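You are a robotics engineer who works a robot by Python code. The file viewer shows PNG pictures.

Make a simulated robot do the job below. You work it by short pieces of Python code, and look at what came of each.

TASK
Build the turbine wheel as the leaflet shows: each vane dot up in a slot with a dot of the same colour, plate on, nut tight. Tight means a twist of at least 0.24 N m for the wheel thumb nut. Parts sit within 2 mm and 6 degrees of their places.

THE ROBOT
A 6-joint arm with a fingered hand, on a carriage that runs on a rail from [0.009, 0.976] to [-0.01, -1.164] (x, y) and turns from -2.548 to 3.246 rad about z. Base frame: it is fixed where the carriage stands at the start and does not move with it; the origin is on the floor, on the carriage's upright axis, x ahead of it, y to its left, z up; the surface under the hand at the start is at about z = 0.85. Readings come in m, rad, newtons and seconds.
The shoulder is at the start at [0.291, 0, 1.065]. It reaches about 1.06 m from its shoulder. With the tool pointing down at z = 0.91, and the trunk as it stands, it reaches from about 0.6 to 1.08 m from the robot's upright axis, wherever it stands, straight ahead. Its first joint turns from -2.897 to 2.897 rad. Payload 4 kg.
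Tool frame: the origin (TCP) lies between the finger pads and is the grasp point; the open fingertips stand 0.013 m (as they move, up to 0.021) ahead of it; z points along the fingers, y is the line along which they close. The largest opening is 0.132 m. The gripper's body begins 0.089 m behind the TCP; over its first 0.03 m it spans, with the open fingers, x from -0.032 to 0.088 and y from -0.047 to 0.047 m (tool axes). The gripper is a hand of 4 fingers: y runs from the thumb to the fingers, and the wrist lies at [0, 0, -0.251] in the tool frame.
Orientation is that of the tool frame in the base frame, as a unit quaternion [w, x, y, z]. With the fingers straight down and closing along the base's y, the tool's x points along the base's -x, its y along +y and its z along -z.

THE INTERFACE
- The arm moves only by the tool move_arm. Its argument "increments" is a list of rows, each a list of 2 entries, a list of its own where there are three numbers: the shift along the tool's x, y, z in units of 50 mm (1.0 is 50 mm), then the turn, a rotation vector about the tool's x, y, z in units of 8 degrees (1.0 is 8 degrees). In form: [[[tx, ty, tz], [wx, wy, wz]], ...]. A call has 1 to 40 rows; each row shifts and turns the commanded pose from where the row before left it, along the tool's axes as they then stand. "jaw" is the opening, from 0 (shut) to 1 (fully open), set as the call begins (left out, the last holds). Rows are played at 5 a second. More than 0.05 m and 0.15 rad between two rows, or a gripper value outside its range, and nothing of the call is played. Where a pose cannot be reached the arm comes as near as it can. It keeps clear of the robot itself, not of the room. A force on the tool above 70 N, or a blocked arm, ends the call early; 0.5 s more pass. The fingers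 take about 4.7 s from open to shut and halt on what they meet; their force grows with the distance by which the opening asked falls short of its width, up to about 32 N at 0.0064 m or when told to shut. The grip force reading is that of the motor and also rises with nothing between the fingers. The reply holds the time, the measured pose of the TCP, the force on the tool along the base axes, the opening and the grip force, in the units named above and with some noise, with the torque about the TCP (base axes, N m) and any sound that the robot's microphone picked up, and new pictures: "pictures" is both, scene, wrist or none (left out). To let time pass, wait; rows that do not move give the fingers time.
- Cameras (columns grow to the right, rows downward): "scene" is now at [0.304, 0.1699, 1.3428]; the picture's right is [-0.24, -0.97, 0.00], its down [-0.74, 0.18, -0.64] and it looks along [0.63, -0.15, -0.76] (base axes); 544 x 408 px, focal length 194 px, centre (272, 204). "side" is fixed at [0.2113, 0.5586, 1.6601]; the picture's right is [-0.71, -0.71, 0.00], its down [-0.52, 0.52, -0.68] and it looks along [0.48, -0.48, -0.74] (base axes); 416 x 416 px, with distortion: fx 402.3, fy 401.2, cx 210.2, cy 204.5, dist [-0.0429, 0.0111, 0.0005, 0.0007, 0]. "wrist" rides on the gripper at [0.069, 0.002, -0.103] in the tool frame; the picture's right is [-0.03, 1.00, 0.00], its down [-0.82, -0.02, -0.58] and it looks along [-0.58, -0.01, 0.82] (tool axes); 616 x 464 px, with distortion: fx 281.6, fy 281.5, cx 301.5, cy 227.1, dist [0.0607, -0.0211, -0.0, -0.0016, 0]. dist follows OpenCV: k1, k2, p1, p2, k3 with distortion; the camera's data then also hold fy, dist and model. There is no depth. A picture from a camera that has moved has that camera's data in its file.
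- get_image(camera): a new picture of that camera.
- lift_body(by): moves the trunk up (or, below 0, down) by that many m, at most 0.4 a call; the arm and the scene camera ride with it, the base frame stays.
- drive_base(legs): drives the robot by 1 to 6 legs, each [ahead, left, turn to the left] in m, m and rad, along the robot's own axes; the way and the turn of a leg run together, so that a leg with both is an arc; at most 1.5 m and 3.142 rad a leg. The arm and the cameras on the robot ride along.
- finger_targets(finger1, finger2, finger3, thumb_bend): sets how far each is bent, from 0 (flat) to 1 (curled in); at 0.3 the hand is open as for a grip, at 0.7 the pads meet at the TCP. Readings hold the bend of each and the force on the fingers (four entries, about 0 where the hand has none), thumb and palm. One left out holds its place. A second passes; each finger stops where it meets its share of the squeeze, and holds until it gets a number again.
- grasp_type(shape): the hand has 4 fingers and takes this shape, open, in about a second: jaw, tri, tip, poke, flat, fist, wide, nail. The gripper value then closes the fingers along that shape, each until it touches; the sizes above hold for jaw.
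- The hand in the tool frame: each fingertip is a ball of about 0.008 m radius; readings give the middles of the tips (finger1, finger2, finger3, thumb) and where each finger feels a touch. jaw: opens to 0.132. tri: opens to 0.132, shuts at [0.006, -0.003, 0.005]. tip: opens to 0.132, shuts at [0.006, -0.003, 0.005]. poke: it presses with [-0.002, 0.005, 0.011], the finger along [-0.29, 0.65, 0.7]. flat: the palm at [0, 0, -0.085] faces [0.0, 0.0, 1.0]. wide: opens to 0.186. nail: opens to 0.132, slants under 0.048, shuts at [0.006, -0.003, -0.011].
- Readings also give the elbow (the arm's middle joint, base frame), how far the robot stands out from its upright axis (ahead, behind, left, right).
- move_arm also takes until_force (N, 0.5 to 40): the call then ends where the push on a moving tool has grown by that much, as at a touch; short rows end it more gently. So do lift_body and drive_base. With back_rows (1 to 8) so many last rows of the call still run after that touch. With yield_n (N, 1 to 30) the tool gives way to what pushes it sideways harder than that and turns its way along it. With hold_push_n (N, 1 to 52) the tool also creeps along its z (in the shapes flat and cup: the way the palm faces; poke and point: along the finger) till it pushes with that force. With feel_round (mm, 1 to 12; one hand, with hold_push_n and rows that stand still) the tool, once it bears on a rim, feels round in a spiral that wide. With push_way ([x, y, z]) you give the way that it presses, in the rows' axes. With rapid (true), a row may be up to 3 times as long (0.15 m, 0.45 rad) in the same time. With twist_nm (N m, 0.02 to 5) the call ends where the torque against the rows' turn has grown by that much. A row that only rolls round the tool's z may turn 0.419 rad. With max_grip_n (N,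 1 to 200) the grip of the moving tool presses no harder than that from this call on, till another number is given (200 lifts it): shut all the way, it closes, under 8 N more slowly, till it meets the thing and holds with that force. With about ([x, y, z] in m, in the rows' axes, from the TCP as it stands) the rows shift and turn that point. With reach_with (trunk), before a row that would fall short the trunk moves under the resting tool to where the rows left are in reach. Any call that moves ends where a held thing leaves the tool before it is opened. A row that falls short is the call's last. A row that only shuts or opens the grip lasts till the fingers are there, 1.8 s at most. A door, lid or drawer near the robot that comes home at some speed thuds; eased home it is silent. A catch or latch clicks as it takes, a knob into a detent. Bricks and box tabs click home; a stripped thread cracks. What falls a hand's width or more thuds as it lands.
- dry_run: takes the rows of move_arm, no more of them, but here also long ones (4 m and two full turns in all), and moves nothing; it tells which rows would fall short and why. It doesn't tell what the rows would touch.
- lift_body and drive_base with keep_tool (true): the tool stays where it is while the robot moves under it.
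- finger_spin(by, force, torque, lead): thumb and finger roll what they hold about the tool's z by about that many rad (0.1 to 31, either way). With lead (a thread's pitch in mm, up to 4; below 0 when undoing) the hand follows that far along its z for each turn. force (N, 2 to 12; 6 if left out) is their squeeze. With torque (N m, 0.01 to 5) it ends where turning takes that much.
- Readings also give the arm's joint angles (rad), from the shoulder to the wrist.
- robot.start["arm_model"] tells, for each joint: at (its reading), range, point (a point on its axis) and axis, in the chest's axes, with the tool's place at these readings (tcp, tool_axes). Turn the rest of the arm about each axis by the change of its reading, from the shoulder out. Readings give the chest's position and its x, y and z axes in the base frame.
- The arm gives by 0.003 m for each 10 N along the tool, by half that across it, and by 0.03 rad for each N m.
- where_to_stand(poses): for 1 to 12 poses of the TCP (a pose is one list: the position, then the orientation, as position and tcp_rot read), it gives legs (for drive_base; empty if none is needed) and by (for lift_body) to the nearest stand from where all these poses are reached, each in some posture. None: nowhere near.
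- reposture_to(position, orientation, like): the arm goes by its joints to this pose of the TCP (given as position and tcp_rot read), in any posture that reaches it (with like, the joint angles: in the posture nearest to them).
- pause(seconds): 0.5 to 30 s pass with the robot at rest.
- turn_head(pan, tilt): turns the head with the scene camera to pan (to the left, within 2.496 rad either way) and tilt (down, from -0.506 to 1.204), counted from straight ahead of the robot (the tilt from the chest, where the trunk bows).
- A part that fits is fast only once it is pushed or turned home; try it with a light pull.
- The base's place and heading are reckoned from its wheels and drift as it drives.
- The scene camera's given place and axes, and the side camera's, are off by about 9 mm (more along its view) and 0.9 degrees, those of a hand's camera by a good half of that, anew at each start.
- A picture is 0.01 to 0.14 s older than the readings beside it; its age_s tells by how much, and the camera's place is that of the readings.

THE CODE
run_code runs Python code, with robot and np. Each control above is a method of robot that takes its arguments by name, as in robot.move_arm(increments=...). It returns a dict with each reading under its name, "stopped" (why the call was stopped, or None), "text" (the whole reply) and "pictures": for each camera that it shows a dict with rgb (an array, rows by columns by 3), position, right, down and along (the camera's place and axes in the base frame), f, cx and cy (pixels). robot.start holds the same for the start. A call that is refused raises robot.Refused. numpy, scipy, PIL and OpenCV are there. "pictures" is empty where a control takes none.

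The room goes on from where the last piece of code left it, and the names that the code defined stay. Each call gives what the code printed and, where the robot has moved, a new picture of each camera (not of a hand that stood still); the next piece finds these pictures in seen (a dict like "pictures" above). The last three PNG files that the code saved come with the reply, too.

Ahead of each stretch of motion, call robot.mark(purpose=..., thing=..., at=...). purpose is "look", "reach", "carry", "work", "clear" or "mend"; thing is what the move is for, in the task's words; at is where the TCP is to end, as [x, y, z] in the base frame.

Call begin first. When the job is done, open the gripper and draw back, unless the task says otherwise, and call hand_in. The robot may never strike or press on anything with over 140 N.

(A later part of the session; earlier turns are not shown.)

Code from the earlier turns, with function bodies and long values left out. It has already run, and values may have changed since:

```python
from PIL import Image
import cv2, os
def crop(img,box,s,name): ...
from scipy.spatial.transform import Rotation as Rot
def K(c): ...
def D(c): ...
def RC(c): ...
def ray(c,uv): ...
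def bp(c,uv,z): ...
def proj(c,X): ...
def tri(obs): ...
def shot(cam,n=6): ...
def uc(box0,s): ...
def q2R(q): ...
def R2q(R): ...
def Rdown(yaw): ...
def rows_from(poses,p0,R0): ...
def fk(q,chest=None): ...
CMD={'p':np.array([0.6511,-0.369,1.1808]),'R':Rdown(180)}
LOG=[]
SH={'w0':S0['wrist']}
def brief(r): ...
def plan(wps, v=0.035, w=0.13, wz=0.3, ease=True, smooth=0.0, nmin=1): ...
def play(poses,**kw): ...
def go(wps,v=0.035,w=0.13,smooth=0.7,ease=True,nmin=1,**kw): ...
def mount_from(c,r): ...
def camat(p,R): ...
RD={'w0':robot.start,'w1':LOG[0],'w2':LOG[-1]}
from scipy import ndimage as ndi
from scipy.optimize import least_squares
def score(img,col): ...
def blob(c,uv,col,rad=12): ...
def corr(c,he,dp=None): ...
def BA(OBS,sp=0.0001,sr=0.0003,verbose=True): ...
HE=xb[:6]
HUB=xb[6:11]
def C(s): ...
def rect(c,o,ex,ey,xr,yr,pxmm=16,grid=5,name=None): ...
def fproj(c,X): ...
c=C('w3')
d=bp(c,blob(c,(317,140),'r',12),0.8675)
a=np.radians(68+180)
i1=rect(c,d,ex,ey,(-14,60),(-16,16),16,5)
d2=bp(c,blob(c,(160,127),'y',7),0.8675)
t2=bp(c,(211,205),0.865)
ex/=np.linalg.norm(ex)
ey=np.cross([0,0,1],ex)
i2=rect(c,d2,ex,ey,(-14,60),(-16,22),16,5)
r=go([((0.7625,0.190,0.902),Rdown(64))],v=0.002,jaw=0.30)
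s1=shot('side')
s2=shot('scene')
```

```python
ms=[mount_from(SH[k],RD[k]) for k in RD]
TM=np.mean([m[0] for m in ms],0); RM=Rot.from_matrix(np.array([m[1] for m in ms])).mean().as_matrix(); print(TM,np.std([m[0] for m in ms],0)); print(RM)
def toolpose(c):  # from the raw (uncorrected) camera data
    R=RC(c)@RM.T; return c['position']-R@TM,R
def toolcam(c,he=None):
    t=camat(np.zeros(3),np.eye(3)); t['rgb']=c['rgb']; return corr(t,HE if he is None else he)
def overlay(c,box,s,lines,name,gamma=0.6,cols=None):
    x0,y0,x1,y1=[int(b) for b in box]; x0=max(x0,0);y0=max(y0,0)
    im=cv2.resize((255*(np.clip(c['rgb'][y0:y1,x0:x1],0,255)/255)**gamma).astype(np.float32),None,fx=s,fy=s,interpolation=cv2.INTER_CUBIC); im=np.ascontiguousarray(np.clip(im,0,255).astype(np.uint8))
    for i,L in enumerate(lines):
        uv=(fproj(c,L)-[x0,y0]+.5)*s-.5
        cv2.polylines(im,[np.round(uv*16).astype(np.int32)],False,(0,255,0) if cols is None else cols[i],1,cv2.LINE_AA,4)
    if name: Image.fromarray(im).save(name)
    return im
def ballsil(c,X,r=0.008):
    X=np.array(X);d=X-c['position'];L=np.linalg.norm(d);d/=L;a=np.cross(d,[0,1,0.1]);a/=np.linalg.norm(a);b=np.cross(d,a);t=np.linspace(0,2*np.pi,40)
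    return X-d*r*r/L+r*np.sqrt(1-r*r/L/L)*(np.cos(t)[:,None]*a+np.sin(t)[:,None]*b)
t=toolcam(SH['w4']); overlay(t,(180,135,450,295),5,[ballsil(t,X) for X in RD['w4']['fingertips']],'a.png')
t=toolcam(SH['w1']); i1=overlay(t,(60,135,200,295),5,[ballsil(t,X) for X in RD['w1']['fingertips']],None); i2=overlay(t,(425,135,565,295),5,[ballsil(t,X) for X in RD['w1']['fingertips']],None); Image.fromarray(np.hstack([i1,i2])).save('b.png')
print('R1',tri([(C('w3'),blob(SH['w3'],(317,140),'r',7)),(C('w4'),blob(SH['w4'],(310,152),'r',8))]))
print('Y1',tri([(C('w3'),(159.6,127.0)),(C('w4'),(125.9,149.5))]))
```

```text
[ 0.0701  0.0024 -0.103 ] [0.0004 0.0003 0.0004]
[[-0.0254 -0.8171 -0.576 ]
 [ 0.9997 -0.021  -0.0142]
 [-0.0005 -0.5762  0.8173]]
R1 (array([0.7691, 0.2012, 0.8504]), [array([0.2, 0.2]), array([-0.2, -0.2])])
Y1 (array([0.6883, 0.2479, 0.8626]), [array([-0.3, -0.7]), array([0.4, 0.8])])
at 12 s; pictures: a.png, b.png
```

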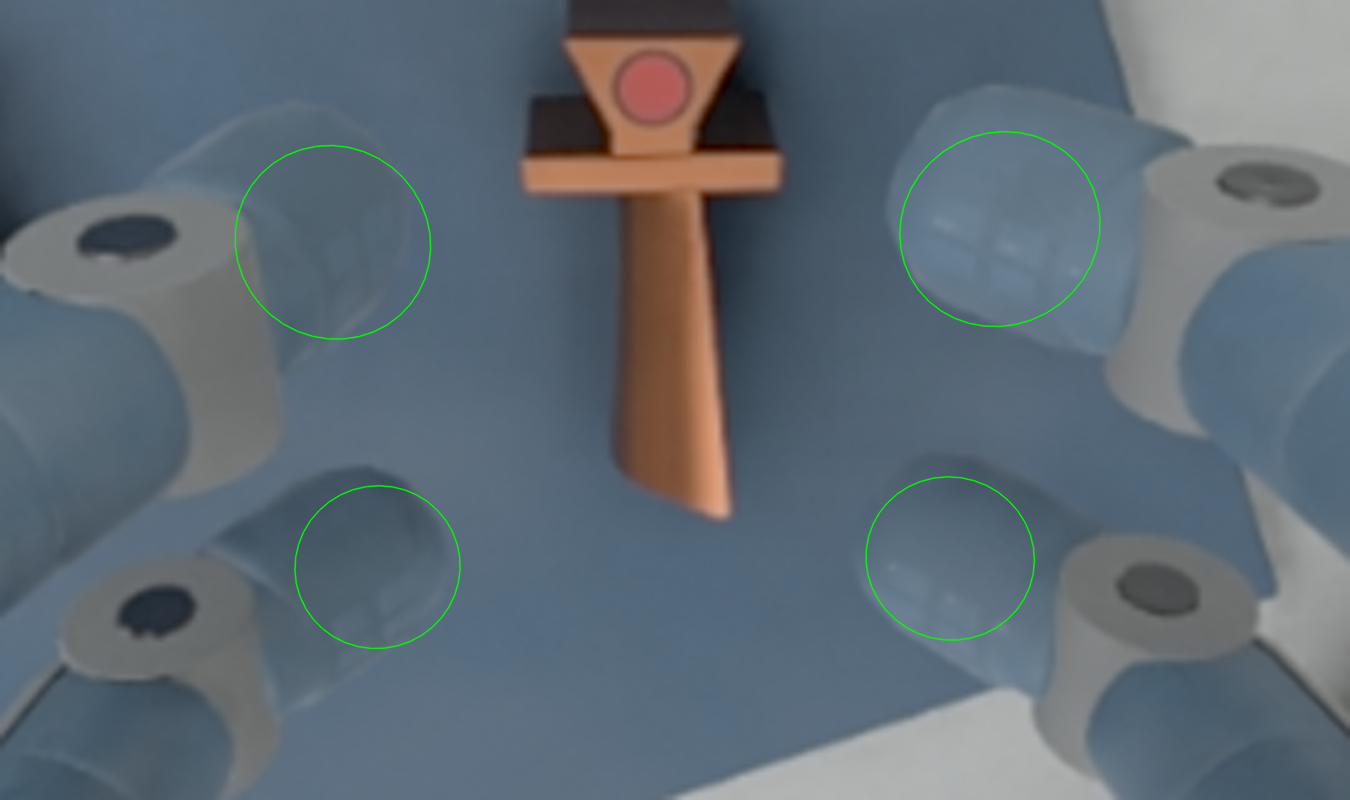

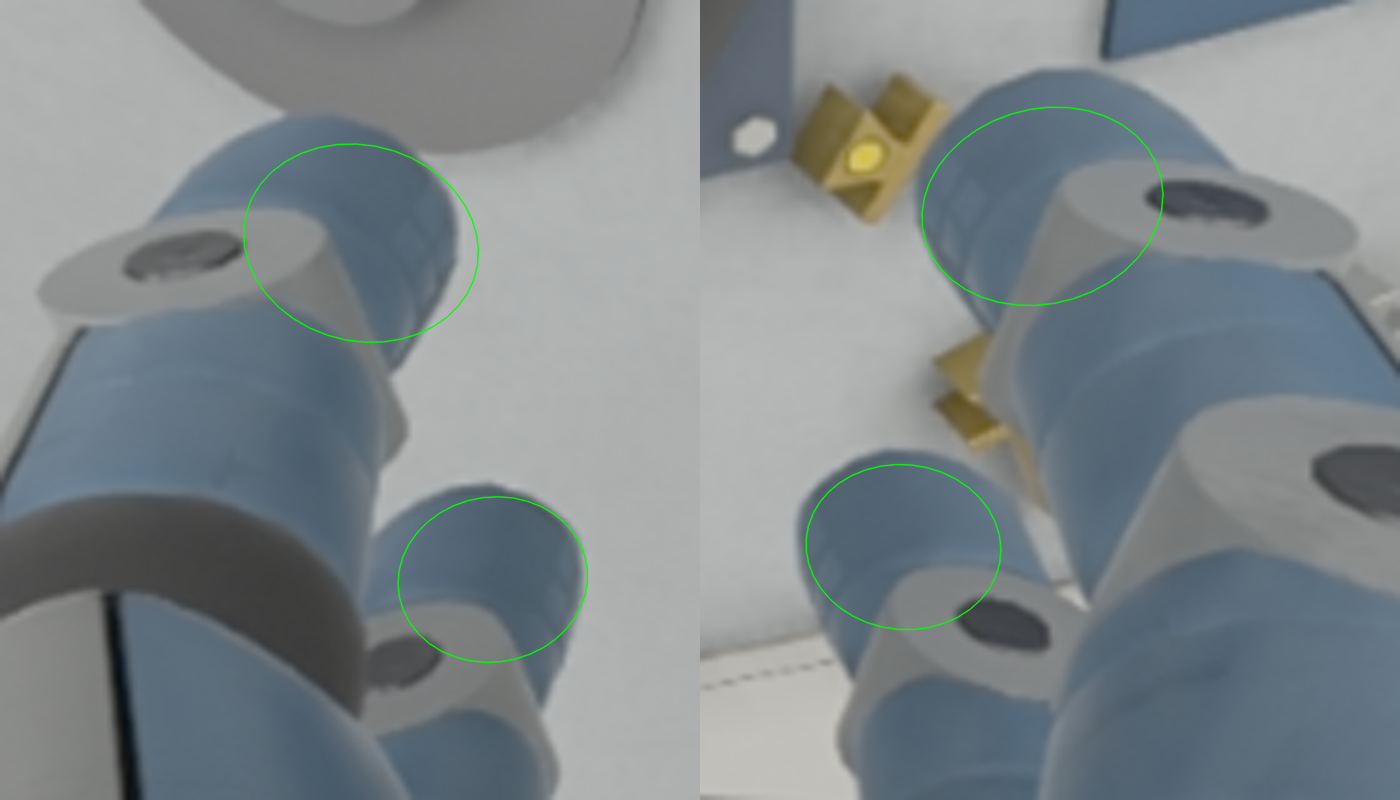

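```python
print(SH['w3']['position'],SH['w3b']['position'],SH['w3']['along'],SH['w3b']['along'],SH['w3']['right'],SH['w3b']['right'])
VS=np.array([-4.6,8.3,4.4,4.1,6.9,13.0,10.9,16.0,3.75])  # back x, back half width, neck x, neck half width, platform x0, half width, x1, height, ring radius
def vgeom(S):
    xb,wb,xn,wn,x0,wp,x1,H,rr=S
    pcs=[[(xb,-wb),(xn,-wn),(xn,wn),(xb,wb)],[(xn,-wn),(x0,-wn),(x0,wn),(xn,wn)],[(x0,-wp),(x1,-wp),(x1,wp),(x0,wp)]]
    out=[(xb,-wb),(xn,-wn),(x0,-wn),(x0,-wp),(x1,-wp),(x1,-5.5),None,(x1,5.5),(x1,wp),(x0,wp),(x0,wn),(xn,wn),(xb,wb),(xb,-wb)]
    E=[]
    for a,b in zip(out[:-1],out[1:]):
        if a is None or b is None: continue
        for z in (0,-H): E.append(((*a,z),(*b,z)))
    for a in [(xb,-wb),(xb,wb),(x0,wp),(x0,-wp),(x1,wp),(x1,-wp)]: E.append(((*a,0),(*a,-H)))
    return pcs,np.array(E,float)
_,E0=vgeom(VS); TS=[]
for i,(a,b) in enumerate(E0):
    L=np.linalg.norm(b-a); n=max(1,int((L-1.6)/0.6))
    TS+=[(i,t) for t in (np.linspace(0.9/L,1-0.9/L,n) if n>1 else [0.5])]
TI=np.array([t[0] for t in TS]); TT=np.array([t[1] for t in TS]); ANG=np.linspace(0,2*np.pi,32,endpoint=False)
def vsamples(S):
    pcs,E=vgeom(S); X=E[TI,0]+(E[TI,1]-E[TI,0])*TT[:,None]; T=E[TI,1]-E[TI,0]; T/=np.linalg.norm(T,axis=1)[:,None]
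    X=np.r_[X,np.c_[S[8]*np.cos(ANG),S[8]*np.sin(ANG),0*ANG]]; T=np.r_[T,np.c_[-np.sin(ANG),np.cos(ANG),0*ANG]]
    return X,T,np.r_[np.zeros(len(TI),bool),np.ones(len(ANG),bool)]
def hit_prism(X,o,poly,z0,z1,grow=-0.05):
    d=o-X; lo=np.zeros(len(X)); hi=np.ones(len(X)); poly=np.array(poly,float); pl=[(np.array([0,0,1.]),z1),(np.array([0,0,-1.]),-z0)]
    for a,b in zip(poly,np.roll(poly,-1,0)):
        n=np.array([b[1]-a[1],a[0]-b[0],0]); n/=np.linalg.norm(n); pl.append((n,n[:2]@a))
    for n,h in pl:
        num=h+grow-X@n; den=d@n; den=np.where(abs(den)<1e-9,1e-9,den); t=num/den
        hi=np.where(den>0,np.minimum(hi,t),hi); lo=np.where(den<0,np.maximum(lo,t),lo)
    return hi>lo
def hit_balls(Xw,o,balls):
    m=np.zeros(len(Xw),bool)
    for b,r in balls:
        d=o-Xw; t=np.clip(((b-Xw)*d).sum(1)/(d*d).sum(1),0,1); m|=np.linalg.norm(Xw+d*t[:,None]-b,axis=1)<r
    return m
def find_edges(c,uv,n,ridge,rng):
    if 'spl' not in c: c['spl']=[ndi.spline_filter(c['rgb'][...,k].astype(float),3) for k in range(3)]
    s=np.arange(-rng-1,rng+1.001,0.1); Q=uv[:,None]+n[:,None]*s[None,:,None]
    V=np.stack([ndi.map_coordinates(c['spl'][k],[Q[...,1],Q[...,0]],order=3,prefilter=False,mode='nearest') for k in range(3)],-1)
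    Y=V@np.array([.3,.59,.11]); dV=V[:,15:-5]-V[:,5:-15]; dY=Y[:,15:-5]-Y[:,5:-15]
    G=np.sqrt(dY**2+0.15*((dV-dY[...,None])**2).sum(-1)); Rg=(Y[:,20:]+Y[:,:-20])/2-Y[:,10:-10]
    G=np.where(ridge[:,None],Rg,G); ss=s[10:-10]; k=np.argmax(G,1); g=G[np.arange(len(k)),k]
    return ss[k],np.where((k>0)&(k<len(ss)-1),g,0)
def Rz(a): return Rot.from_euler('z',a,degrees=True).as_matrix()
def fit_vane(c,p,R,sig=(5,5,0.3,0.3,0.3,20),shape=False,balls=(),S=None,rngs=(3,2,1.5,1.2),mask=None,p_prior=None,R_prior=None):
    S=VS.copy() if S is None else S.copy(); p=np.array(p,float); pp=p.copy() if p_prior is None else p_prior; Rp=R.copy() if R_prior is None else R_prior; S0=S.copy()
    for rng in rngs:
        X,T,rid=vsamples(S); o=R.T@(c['position']-p)*1e3; vis=np.ones(len(X),bool)
        for pc in vgeom(S)[0]: vis&=~hit_prism(X,o,pc,-S[7],0)
        vis&=~(hit_prism(X,o,[(S[6],-5),(54,-10),(54,10),(S[6],5)],-S[7],-1)&(X[:,2]<-1))
        Xw=p+X@R.T*1e-3; vis&=~hit_balls(Xw,c['position'],balls)
        if mask is not None: vis&=mask(X)
        uv=fproj(c,Xw); vis&=(uv[:,0]>4)&(uv[:,1]>4)&(uv[:,0]<c['rgb'].shape[1]-5)&(uv[:,1]<c['rgb'].shape[0]-5)
        t=fproj(c,Xw+T@R.T*1e-4)-uv; n=np.c_[-t[:,1],t[:,0]]; n/=np.linalg.norm(n,axis=1)[:,None]
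        off,g=find_edges(c,uv,n,rid,rng); wt=np.clip(g/20,0,1)*vis*(g>3); tg=uv+n*off[:,None]
        def un(x): return p+x[:3]*1e-3,Rot.from_rotvec(np.radians(x[3:6])).as_matrix()@R,(S+x[6:] if shape else S)
        def res(x):
            p2,R2,S2=un(x); X2=vsamples(S2)[0] if shape else X
            e=((fproj(c,p2+X2@R2.T*1e-3)-tg)*n).sum(1)/0.3; e=np.sign(e)*np.sqrt(2*np.log1p(e*e/2)) if rng<2.5 else e/2
            return np.r_[e*wt,Rp.T@(p2-pp)*1e3/np.array(sig[:3]),np.degrees(Rot.from_matrix(Rp.T@R2).as_rotvec())/np.array(sig[3:]),(S2-S0)/1.0]
        so=least_squares(res,np.zeros(15 if shape else 6),diff_step=None); p,R,S=un(so.x)
    e=((fproj(c,p+vsamples(S)[0]@R.T*1e-3)-tg)*n).sum(1); sd_=np.sqrt(np.diag(np.linalg.inv(so.jac.T@so.jac)))
    return dict(p=p,R=R,S=S,rms=np.sqrt((wt*e*e).sum()/wt.sum()),n=wt.sum(),sd=sd_[:6],ypr=Rot.from_matrix(R).as_euler('ZYX',degrees=True))
def vlines(p,R,S=None):
    S=VS if S is None else S
    L=[p+e@R.T*1e-3 for e in vgeom(S)[1]]; a=np.linspace(0,2*np.pi,30); L.append(p+np.c_[S[8]*np.cos(a),S[8]*np.sin(a),0*a]@R.T*1e-3); return L
def vshow(c,f,name=None,half=40,s=8,extra=[]):
    u=fproj(c,f['p']+f['R']@[0.004,0,-0.006]); u=np.clip(u,half,[616-half,464-half]).astype(int)
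    return overlay(c,(u[0]-half,u[1]-half,u[0]+half,u[1]+half),s,vlines(f['p'],f['R'],f['S'])+extra,name)
def pf(n,f): print(n,'p',f['p'],'ypr',np.round(f['ypr'],2),'rms %.2f n %.0f'%(f['rms'],f['n']),'sd',np.round(f['sd'],2))
ims=[]
for nm,s,uv,yaw,z in [('R1','w4',(310,152),244,.8675),('Y1','w4',(125.9,149.5),259,.8675),('B4','w4',(566.5,162),40,.866),('R1','w3',(317,140),244,.8675),('Y1','w3',(159.6,127),259,.8675),('B4','w2',(495,136.5),40,.866)]:
    c=C(s); f=fit_vane(c,bp(c,uv,z),Rz(yaw),sig=(5,5,0.05,1,5,20),rngs=(5,4,3,3,2)); f=fit_vane(c,f['p'],f['R'],sig=(5,5,0.05,1,5,20),shape=True); pf(nm,f); print('   ',f['S']); ims.append(vshow(c,f,s=6))
Image.fromarray(np.vstack([np.hstack(ims[:3]),np.hstack(ims[3:])])).save('a.png')
```

```text
[0.7884 0.2581 1.0331] [0.7883 0.2578 1.0332] [-0.2295 -0.53   -0.8164] [-0.2289 -0.5299 -0.8166] [ 0.9185 -0.3956 -0.0014] [ 0.9188 -0.3947 -0.0015]
R1 p [0.7714 0.207  0.8676] ypr [-116.4     0.43    0.08] rms 0.15 n 199 sd [0.03 0.05 0.05 0.65 0.35 0.12]
    [-4.9023  8.5403  4.5945  4.041   7.1841 13.1826 10.9683 17.0534  3.6653]
Y1 p [0.6919 0.2484 0.8675] ypr [-101.2    -8.63    1.89] rms 0.34 n 195 sd [0.05 0.04 0.05 0.21 0.77 0.22]
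    [-4.6283  8.4594  3.6053  4.6488  7.127  12.4377 10.7926 16.0291  3.6675]
B4 p [0.884  0.1414 0.866 ] ypr [24.21  0.61  0.97] rms 0.42 n 110 sd [0.06 0.06 0.06 0.57 0.59 0.49]
    [-3.8898  6.3673  3.611   2.6354  5.8286 12.2487  9.3847 16.586   3.6123]
R1 p [0.7702 0.2069 0.8675] ypr [-116.58    0.46   -0.22] rms 0.19 n 229 sd [0.04 0.06 0.05 0.69 0.31 0.13]
    [-4.7891  8.6272  4.4551  4.1172  7.0428 13.2143 11.0814 16.9656  3.6595]
Y1 p [0.6911 0.248  0.8675] ypr [-101.17  -10.18    1.79] rms 0.30 n 183 sd [0.05 0.04 0.05 0.42 0.86 0.23]
    [-4.6852  8.4626  3.6081  4.5633  7.1164 12.3689 10.8126 16.2629  3.628 ]
B4 p [0.8827 0.1423 0.866 ] ypr [11.48  0.06  0.83] rms 0.32 n 188 sd [0.08 0.04 0.05 0.24 0.98 0.21]
    [-5.1192  8.4929  4.5624  3.9062  6.5664 12.9302 10.6846 16.8309  3.4835]
at 12 s; pictures: a.png
```

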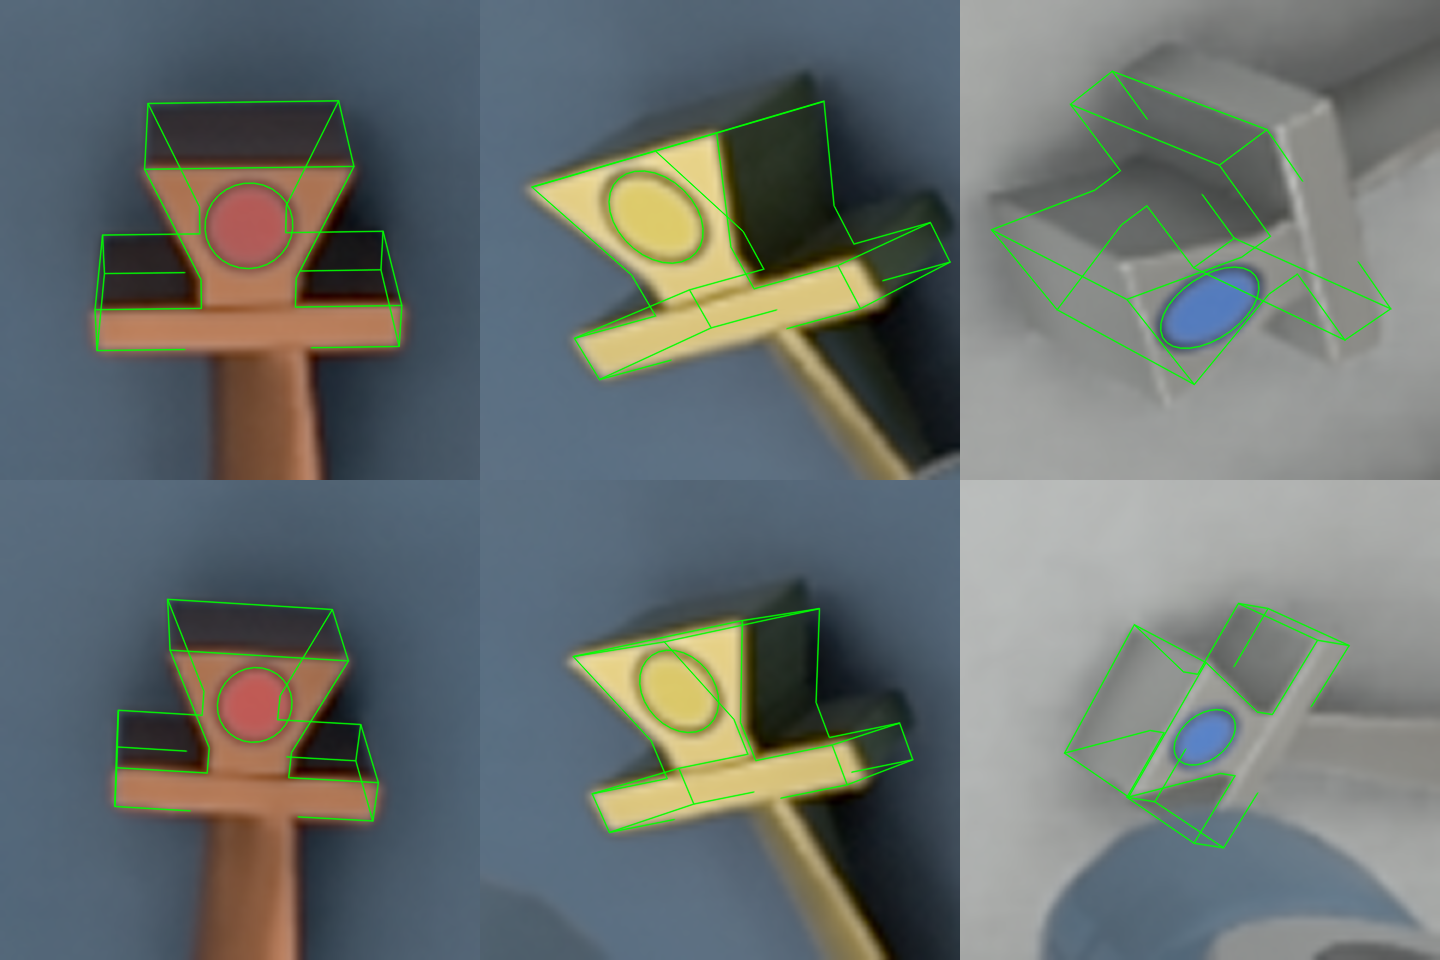

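```python
VS=np.array([-4.8,8.5,4.5,4.05,7.05,13.1,10.95,16.8,3.65])
c=C('w4'); f=fit_vane(c,bp(c,(310,152),.868),Rz(244),sig=(5,5,0.05,.2,.2,20)); pf('R1',f)
def grasp_pose(f,depth=0.003,dx=0.0):
    R=Rdown(f['ypr'][0]+180); ball=f['p']+f['R']@np.array([dx,0,-depth]); return ball-R@np.array([0.0176,0,0.005]),R
gp,gR=grasp_pose(f); print(gp)
robot.mark(purpose='reach',thing='first red-dot vane',at=list(map(float,gp)))
r=go([(gp,gR)],v=0.008,until_force=6,max_grip_n=20,pictures='wrist')
c=C(shot('wrist',3)); f2=fit_vane(c,f['p'],f['R'],sig=(5,5,2,.2,.2,20)); pf('R1 near',f2); print(gR.T@(f2['p']-toolpose(r['pictures']['wrist'])[0]))
crop(c['rgb'],(180,110,450,295),4,'a.png')
```

```text
R1 p [0.7715 0.2072 0.868 ] ypr [-116.52    0.24    0.08] rms 0.20 n 199 sd [0.02 0.03 0.05 0.14 0.14 0.12]
[0.7636 0.1915 0.87  ]
t 13.8 pos [0.7638, 0.1917, 0.8692] err mm [ 0.2  0.2 -0.8] rot err [-0.12  0.19  0.11] F [1.0, 0.3, 0.5] T [0.0, 0.02, 0.0] open 0.0392 grip 0.0 ff [0.0, 0.0, 0.0, 0.0, 0.0, 0.0] q [-0.384, 0.562, 0.0, 1.958, 0.0, 0.623, 0.845] STOP: None
   extra {"joints allow a turn about the tool's z of": [2.094, -3.84]}
R1 near p [0.7704 0.2064 0.8692] ypr [-116.29    0.33   -0.09] rms 0.23 n 193 sd [0.04 0.08 0.16 0.13 0.13 0.11]
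[ 0.0176 -0.0003 -0.0006]
at 14 s; pictures: scene, wrist, side, a.png
```

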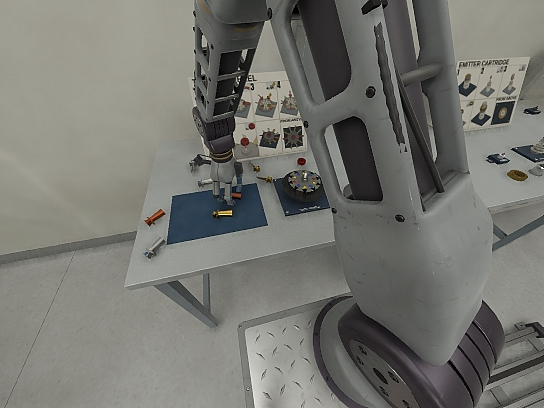

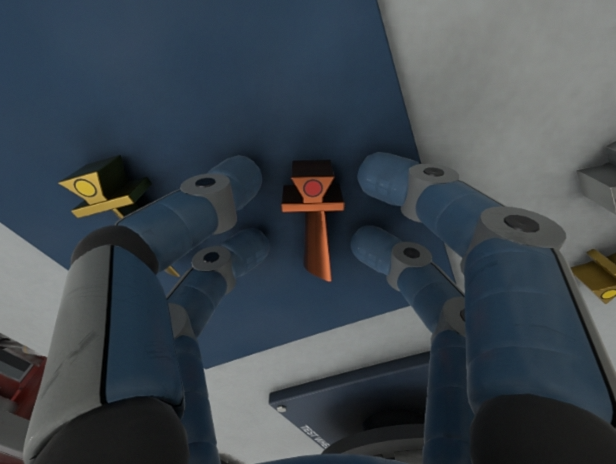

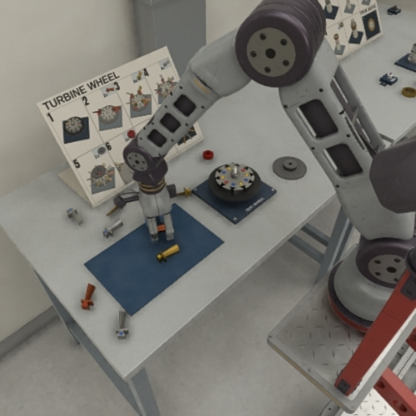

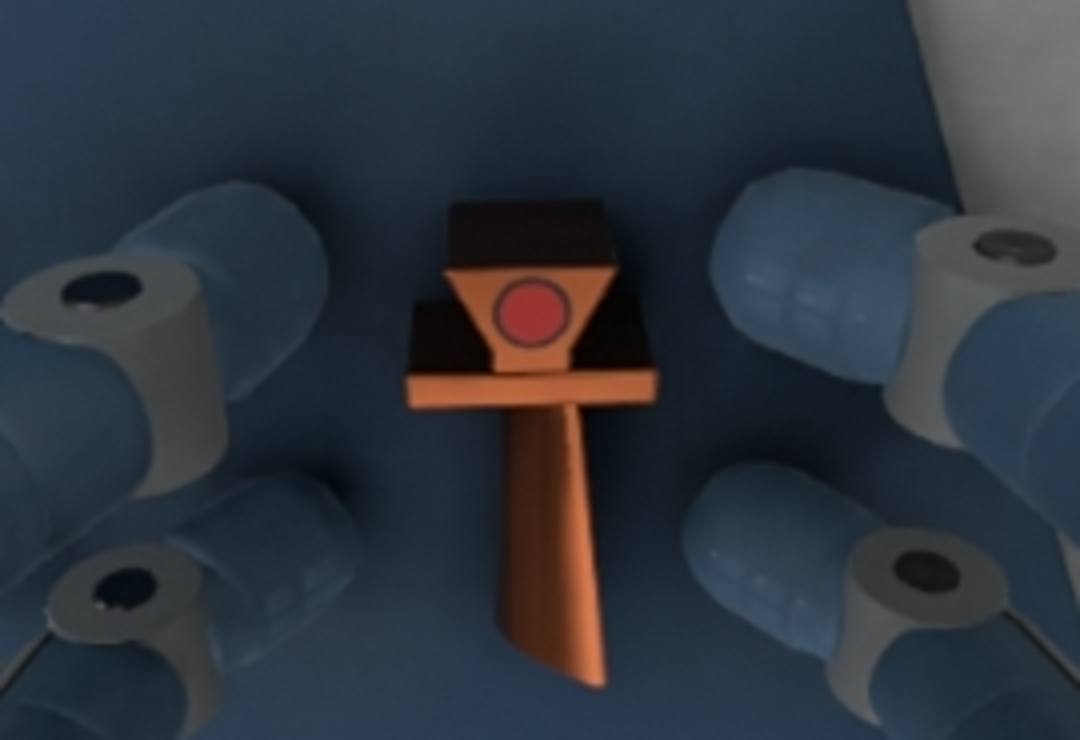

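```python
r=go([(CMD['p']+[0,0,0.0015],CMD['R'])])
r=robot.finger_targets(finger1=0.7,thumb_bend=0.7); print(r['text'])
s=shot('wrist',3); t=toolcam(s)
RV0=np.diag([-1.,1,-1])  # vane axes in the tool frame
def tipballs(r,rad=0.0095): return [(np.array(x)+[0.001,-0.001,0],rad) for x in r['fingertips']]
fh=fit_vane(t,np.array([0.0176,0,0.001]),RV0,sig=(5,5,2,3,3,10),balls=tipballs(r),rngs=(5,4,3,2,1.5,1.2)); pf('in hand',fh)
vshow(t,fh,'a.png',half=60)
```

```text
t 14.5 pos [0.7646, 0.1916, 0.8723] err mm [1.  0.1 0.8] rot err [-0.12  0.19  0.11] F [-0.5, -0.1, -0.5] T [0.07, 0.01, 0.0] open 0.0392 grip 0.0 ff [0.0, 0.0, 0.0, 0.0, 0.0, 0.0] q [-0.382, 0.56, 0.0, 1.957, 0.0, 0.628, 0.843] STOP: None
   extra {"joints allow a turn about the tool's z of": [2.094, -3.84]}
clock: 15.7
position: [0.7644, 0.1916, 0.8728]
tcp_rot: [0.0, 0.85, 0.527, -0.002]
contact_force: [0.2, 0.0, 1.0]
mean force: [-0.15, -0.29, 0.48]
ft_torque: [-0.02, -0.04, 0.01]
opening: 0.0112
grip_force: 7.1
shape: fingers
bend: [0.63, 0.58, 0.58, 0.69]
finger forces: [6.9, 0.0, 0.0, 0.0, 6.6, 0.1]
fingertips: [[0.0185, 0.017, 0.0086], [-0.018, 0.028, 0.0049], [-0.0179, -0.0282, 0.0053], [0.0173, -0.0073, 0.005]]
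touch: [[0.0211, 0.0128, 0.0088], -, -, [0.0192, -0.004, 0.0051]]
joint angles: [-0.382, 0.559, 0.0, 1.957, 0.0, 0.628, 0.845]
elbow: [0.5319, 0.0981, 1.4025]
trunk travel left (down, up): [-0.381, 0.248]
robot x, y, heading: [-0.0012, -0.0001, -0.0]
stands out: [0.827, 0.3, 1.207, 1.395]
chest position: [0.2914, 0.0008, 1.0662]
chest axes: [[1.0, 0.0, 0.0001], [0.0, 1.0, 0.0], [-0.0001, 0.0, 1.0]]
head pan, tilt: [-0.237, 0.869]
in hand p [0.0178 0.0035 0.0014] ypr [-177.99    1.62  176.2 ] rms 0.30 n 101 sd [0.15 0.05 0.3  0.47 0.46 0.26]
at 16 s; pictures: scene, wrist, side, a.png
```

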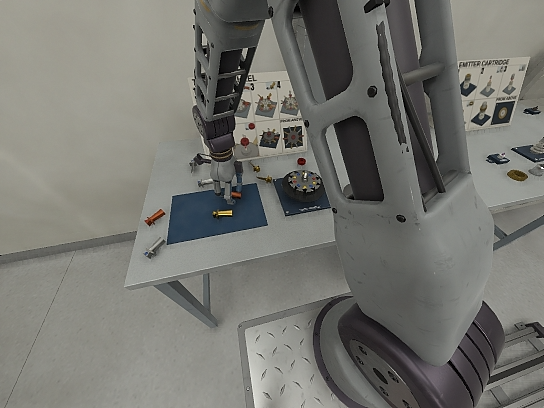

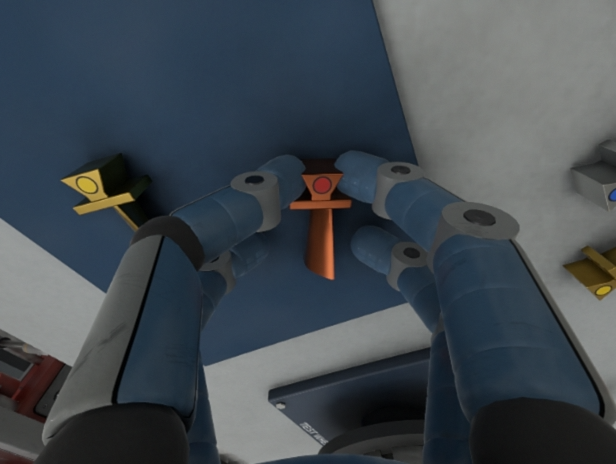

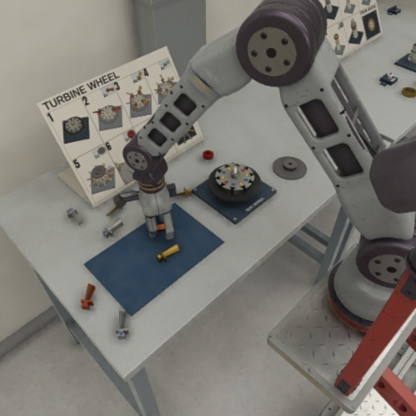

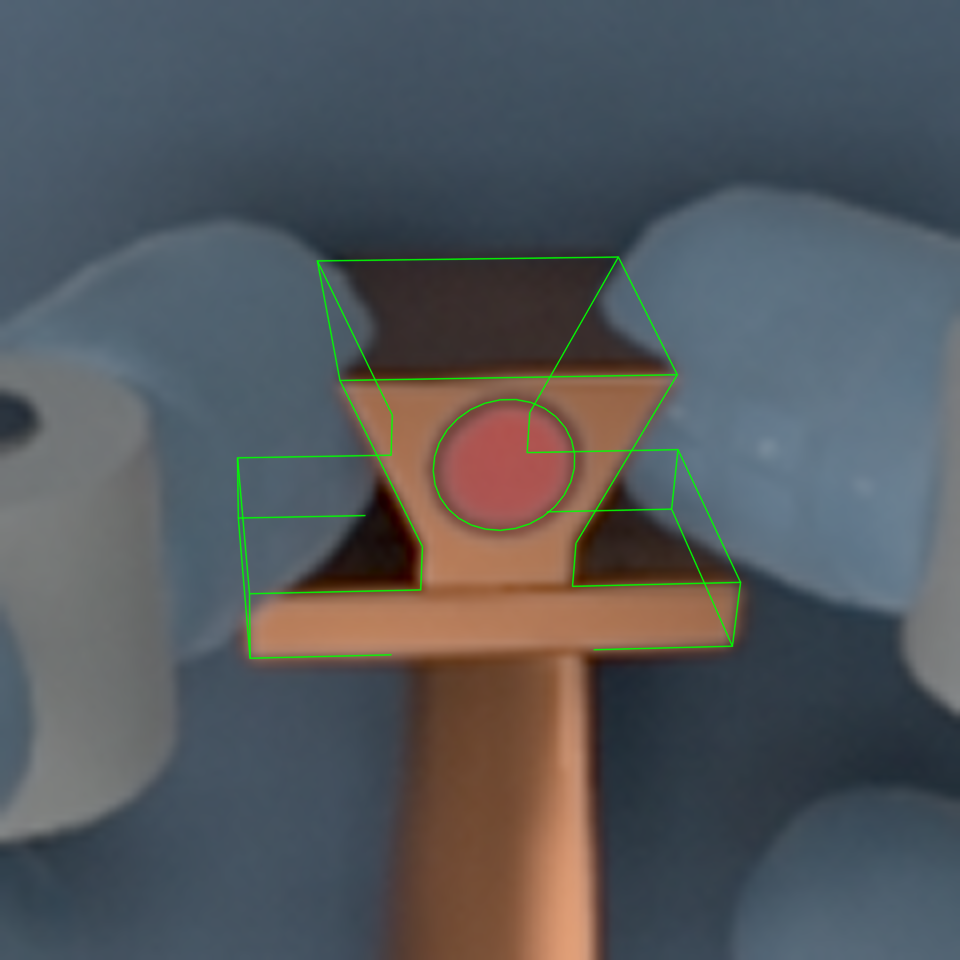

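```python
r=robot.finger_targets(finger1=0.668,thumb_bend=0.668); print(r['text'])
s=shot('wrist',3); t=toolcam(s)
def inhand(s,r,col,R0=None,z0=0.001,sig=(5,5,2,3,3,10)):
    t=toolcam(s); R0=RV0 if R0 is None else R0
    ft=np.array(r['fingertips']); m=(ft[0]+ft[3])/2; m[2]=z0
    uv=find_dot(t,fproj(t,m),col,25); p=bp(t,uv,z0)
    return t,fit_vane(t,p,R0,sig=sig,balls=tipballs(r,0.008),rngs=(4,3,2,2,1.5,1.2))
def dotscore(img,col):
    R,G,B=[img[...,i].astype(float)+8 for i in range(3)]
    if col=='r': return (R-G)-1.5*(G-B)
    if col=='b': return (B-G)*1.0
    if col=='y': return (G-B)-0.5*(R-G)
def find_dot(c,uv,col,rad=25,sg=2.5):
    s=ndi.gaussian_filter(dotscore(c['rgb'],col),sg); yy,xx=np.mgrid[:s.shape[0],:s.shape[1]]
    s2=np.where(np.hypot(xx-uv[0],yy-uv[1])<rad,s,-1e3); v,u=np.unravel_index(np.argmax(s2),s.shape)
    m=(np.hypot(xx-u,yy-v)<9)&(s>0.8*s[v,u]); return np.array([xx[m].mean(),yy[m].mean()])
t,fh=inhand(s,r,'r'); pf('in hand',fh)
vshow(t,fh,'a.png',half=60)
```

```text
clock: 17.0
position: [0.7645, 0.1917, 0.8723]
tcp_rot: [0.0, 0.85, 0.527, -0.002]
contact_force: [-0.8, 0.4, -0.8]
mean force: [-0.1, 0.04, 0.34]
ft_torque: [0.0, -0.01, 0.02]
opening: 0.0143
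grip_force: 1.0
shape: fingers
bend: [0.65, 0.58, 0.58, 0.66]
finger forces: [0.6, 0.1, 0.1, 0.1, 1.1, 0.1]
fingertips: [[0.0181, 0.0159, 0.0054], [-0.018, 0.028, 0.0049], [-0.0179, -0.0282, 0.0053], [0.0182, -0.0127, 0.0057]]
touch: [[0.0228, 0.0094, 0.0054], -, -, [0.0177, -0.0084, 0.004]]
joint angles: [-0.382, 0.56, 0.0, 1.957, 0.0, 0.63, 0.843]
elbow: [0.5323, 0.0992, 1.404]
trunk travel left (down, up): [-0.381, 0.248]
robot x, y, heading: [-0.0012, -0.0001, -0.0]
stands out: [0.828, 0.3, 1.207, 1.395]
chest position: [0.2915, 0.0008, 1.0662]
chest axes: [[1.0, 0.0, 0.0], [0.0, 1.0, 0.0], [0.0, 0.0, 1.0]]
head pan, tilt: [-0.237, 0.869]
in hand p [ 0.0176 -0.0005  0.001 ] ypr [-178.51   -1.7   177.76] rms 0.26 n 149 sd [0.11 0.03 0.21 0.41 0.22 0.22]
at 17 s; pictures: scene, wrist, side, a.png
```

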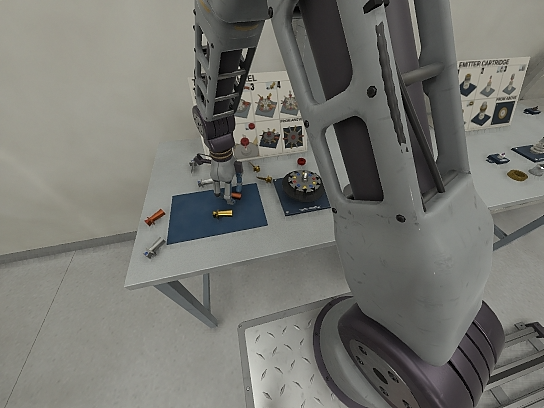

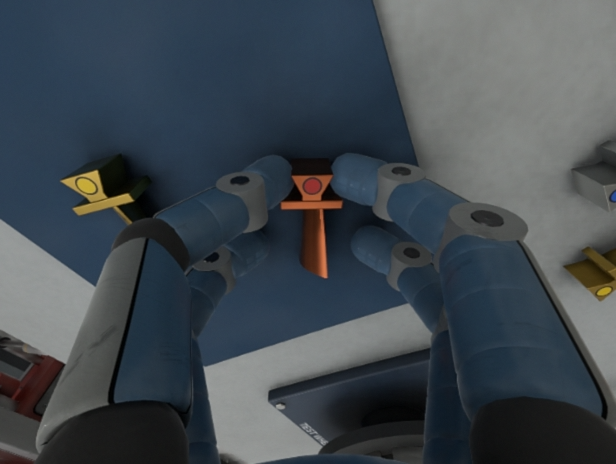

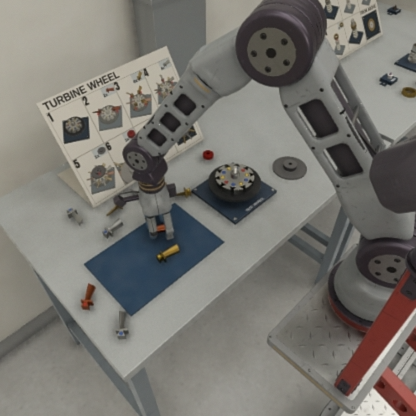

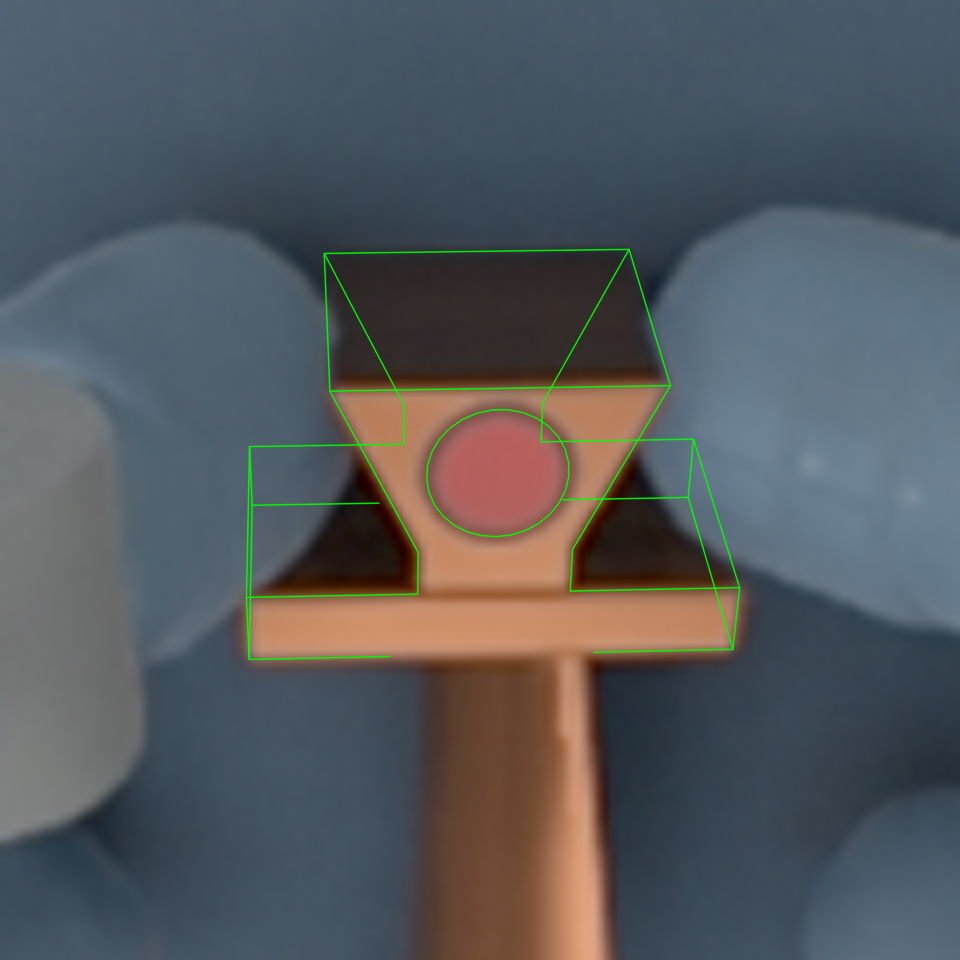

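```python
r=robot.finger_targets(finger1=0.684,thumb_bend=0.674)
def fb(r): print('  bend',r['bend'],'ff',r['finger forces'],'tips',r['fingertips'][0],r['fingertips'][3],'touch',r.get('touch'),'open',r['opening'],r['stopped'])
fb(r)
s=shot('wrist',3); t,fh=inhand(s,r,'r'); pf('in hand',fh)
vshow(t,fh,'a.png',half=60)
```

```text
bend [0.68, 0.58, 0.58, 0.65] ff [3.3, 0.1, 0.1, 0.0, 2.7, 0.1] tips [0.0181, 0.0104, 0.0063] [0.0179, -0.0168, 0.0061] touch [[0.0191, 0.0057, 0.0062], None, None, [0.0204, -0.0119, 0.0056]] open 0.0116 None
in hand p [ 0.0181 -0.0048  0.0011] ypr [ 178.59   -1.06 -178.32] rms 0.31 n 148 sd [0.11 0.03 0.22 0.33 0.24 0.21]
at 18 s; pictures: scene, wrist, side, a.png
```

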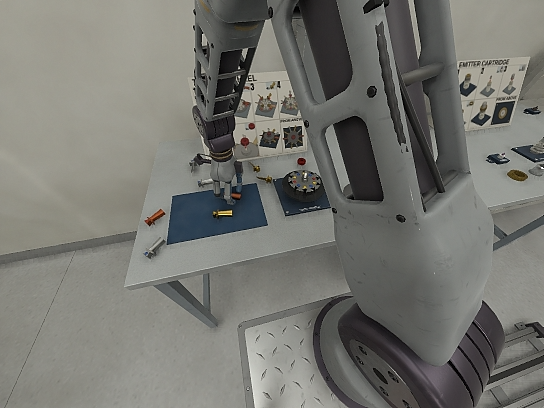

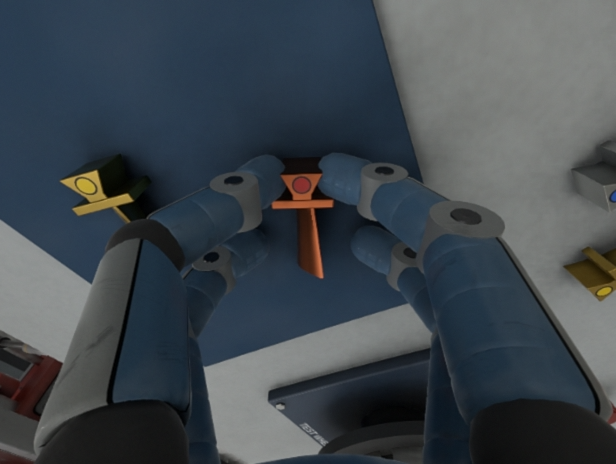

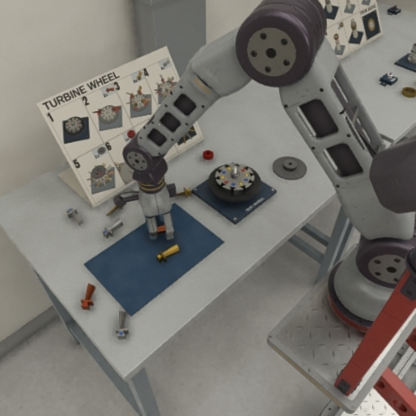

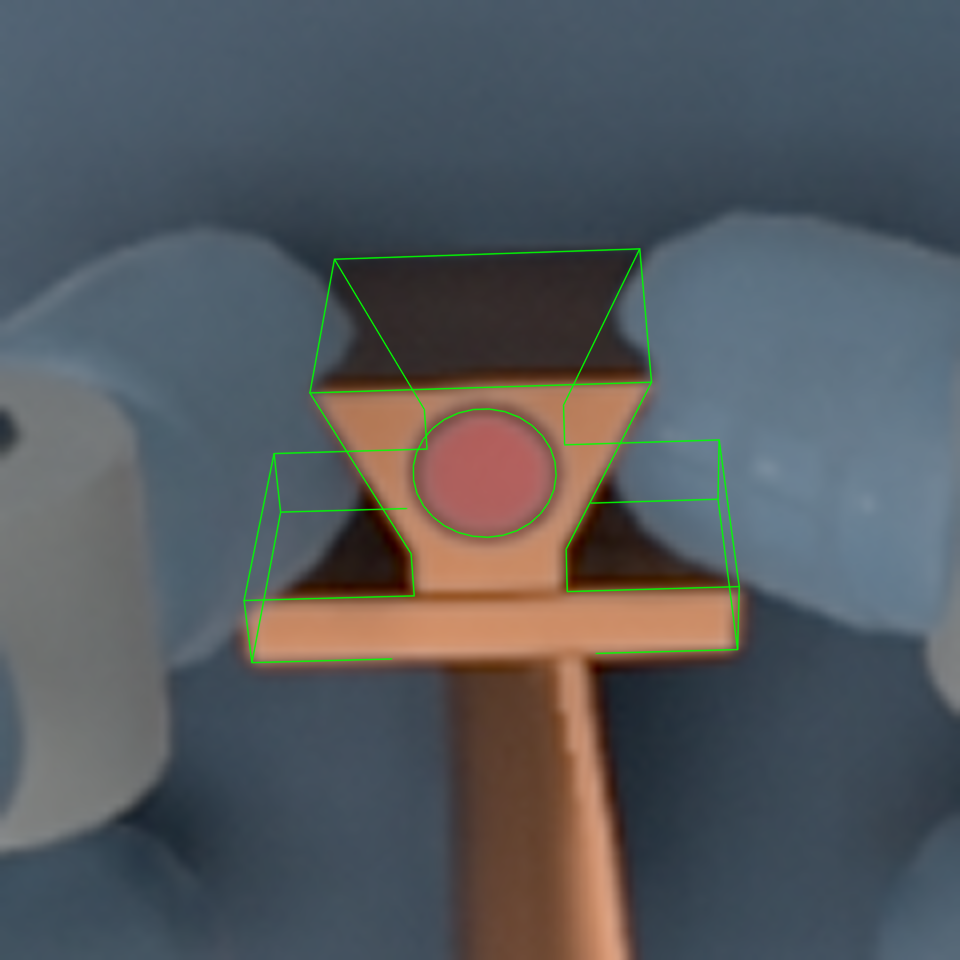

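```python
HS=np.array([41.2,9.0,50.5,4.4,52.2,33.2,5.1,0.0])  # back r, back half width, neck r, neck half width, rim r, dot r, ring radius, dot height over the top
def hsamples(S):
    rb,wb,rn,wn,rr,rd,rg,dz=S; X=[];T=[];rid=[]
    def seg(a,b,n):
        a=np.array(a);b=np.array(b);L=np.linalg.norm(b-a)
        for t in (np.linspace(0.12,0.88,n) if n>1 else [0.45]): X.append([*(a+(b-a)*t),0]);T.append([*((b-a)/L),0]);rid.append(0)
    seg((rb,-wb),(rb,wb),14)
    for sg in (1,-1): seg((rb,sg*wb),(rn,sg*wn),8); seg((rn,sg*wn),(rr,sg*wn),1)
    for a in np.radians(np.linspace(7,29,14)): X.append([rr*np.cos(a),rr*np.sin(a),0]);T.append([-np.sin(a),np.cos(a),0]);rid.append(2)
    for a in ANG: X.append([rd+rg*np.cos(a),rg*np.sin(a),dz]);T.append([-np.sin(a),np.cos(a),0]);rid.append(1)
    X=np.array(X);T=np.array(T)
    return np.vstack([X@RZ[k].T for k in range(10)]),np.vstack([T@RZ[k].T for k in range(10)]),np.tile(rid,10),np.repeat(np.arange(10),len(X))
RZ=[Rz(36*k) for k in range(10)]
def fit_hub(c,p,R,sig=(5,5,5,0.2,0.2,3),shape=False,balls=(),filled=(),rngs=(4,3,2,1.5,1.2),pixmask=None,only_dots=False):
    S=HS.copy(); pp=p.copy(); Rp=R.copy(); S0=S.copy()
    for rng in rngs:
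        X,T,kind,slot=hsamples(S); Xw=p+X@R.T*1e-3
        bl=list(balls)+[(p+R@[0,0,h],0.0055) for h in np.arange(0.012,0.036,0.003)]+[(p+R@[0,0,0.004],0.014)]
        vis=~hit_balls(Xw,c['position'],bl)
        for k in filled: vis&=~((slot==k)&(kind!=1))&~((slot==(k-1)%10)&(kind==2))
        if only_dots: vis&=kind==1
        uv=fproj(c,Xw); vis&=(uv[:,0]>4)&(uv[:,1]>4)&(uv[:,0]<611)&(uv[:,1]<459)
        dd=Xw-c['position']; vis&=(dd@c['along'])/np.linalg.norm(dd,axis=1)>0.55
        if pixmask is not None: vis&=~pixmask[np.clip(uv[:,1],0,463).astype(int),np.clip(uv[:,0],0,615).astype(int)]
        t=fproj(c,Xw+T@R.T*1e-4)-uv; n=np.c_[-t[:,1],t[:,0]]; n/=np.linalg.norm(n,axis=1)[:,None]
        off,g=find_edges(c,uv,n,kind==1,rng); wt=np.clip(g/20,0,1)*vis*(g>4); tg=uv+n*off[:,None]
        def un(x): return p+x[:3]*1e-3,Rot.from_rotvec(np.radians(x[3:6])).as_matrix()@R,(S+x[6:] if shape else S)
        def res(x):
            p2,R2,S2=un(x); X2=hsamples(S2)[0] if shape else X
            e=((fproj(c,p2+X2@R2.T*1e-3)-tg)*n).sum(1)/0.3; e=np.sign(e)*np.sqrt(2*np.log1p(e*e/2)) if rng<2.5 else e/2
            return np.r_[e*wt,(p2-pp)*1e3/np.array(sig[:3]),np.degrees(Rot.from_matrix(R2@Rp.T).as_rotvec())/np.array(sig[3:]),(S2-S0)/np.array([1,1,1,1,1,0.001,1,1])]
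        so=least_squares(res,np.zeros(14 if shape else 6)); p,R,S=un(so.x)
    e=((fproj(c,p+hsamples(S)[0]@R.T*1e-3)-tg)*n).sum(1); sd_=np.sqrt(np.diag(np.linalg.inv(so.jac.T@so.jac)))
    return dict(p=p,R=R,S=S,rms=np.sqrt((wt*e*e).sum()/wt.sum()),n=wt.sum(),sd=sd_[:6],ypr=Rot.from_matrix(R).as_euler('ZYX',degrees=True))
def hlines(f,ks=range(10)):
    rb,wb,rn,wn,rr,rd,rg,dz=f['S']; a=np.linspace(0,2*np.pi,30); L=[]
    o=np.array([(rr-.2,-wn,0),(rn,-wn,0),(rb,-wb,0),(rb,wb,0),(rn,wn,0),(rr-.2,wn,0)]); ring=np.c_[rd+rg*np.cos(a),rg*np.sin(a),0*a+dz]
    for k in ks: L+=[f['p']+(x@RZ[k%10].T)@f['R'].T*1e-3 for x in (o,ring)]
    return L
for s_ in ['w1','w2']:
    h=fit_hub(C(s_),HUB[:3].copy(),Rz(np.degrees(HUB[4])),shape=True,rngs=(2,1.5,1.2)); pf(s_,h); print(h['S'])
    if s_=='w1': h1=h; overlay(C('w1'),(275,25,440,195),6,hlines(h),'a.png')
```

```text
w1 p [ 0.7278 -0.0512  0.9115] ypr [89.76 -0.03  0.09] rms 0.14 n 779 sd [0.04 0.02 0.15 0.08 0.08 0.02]
[41.1232  8.8636 50.1956  4.2424 52.3077 33.2     4.8877  0.4666]
w2 p [ 0.7281 -0.0507  0.9119] ypr [89.62 -0.1  -0.01] rms 0.21 n 682 sd [0.02 0.19 0.16 0.05 0.04 0.04]
[41.2059  8.6892 50.186   4.0921 52.3713 33.2     4.8336  0.3962]
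at 18 s; pictures: a.png
```

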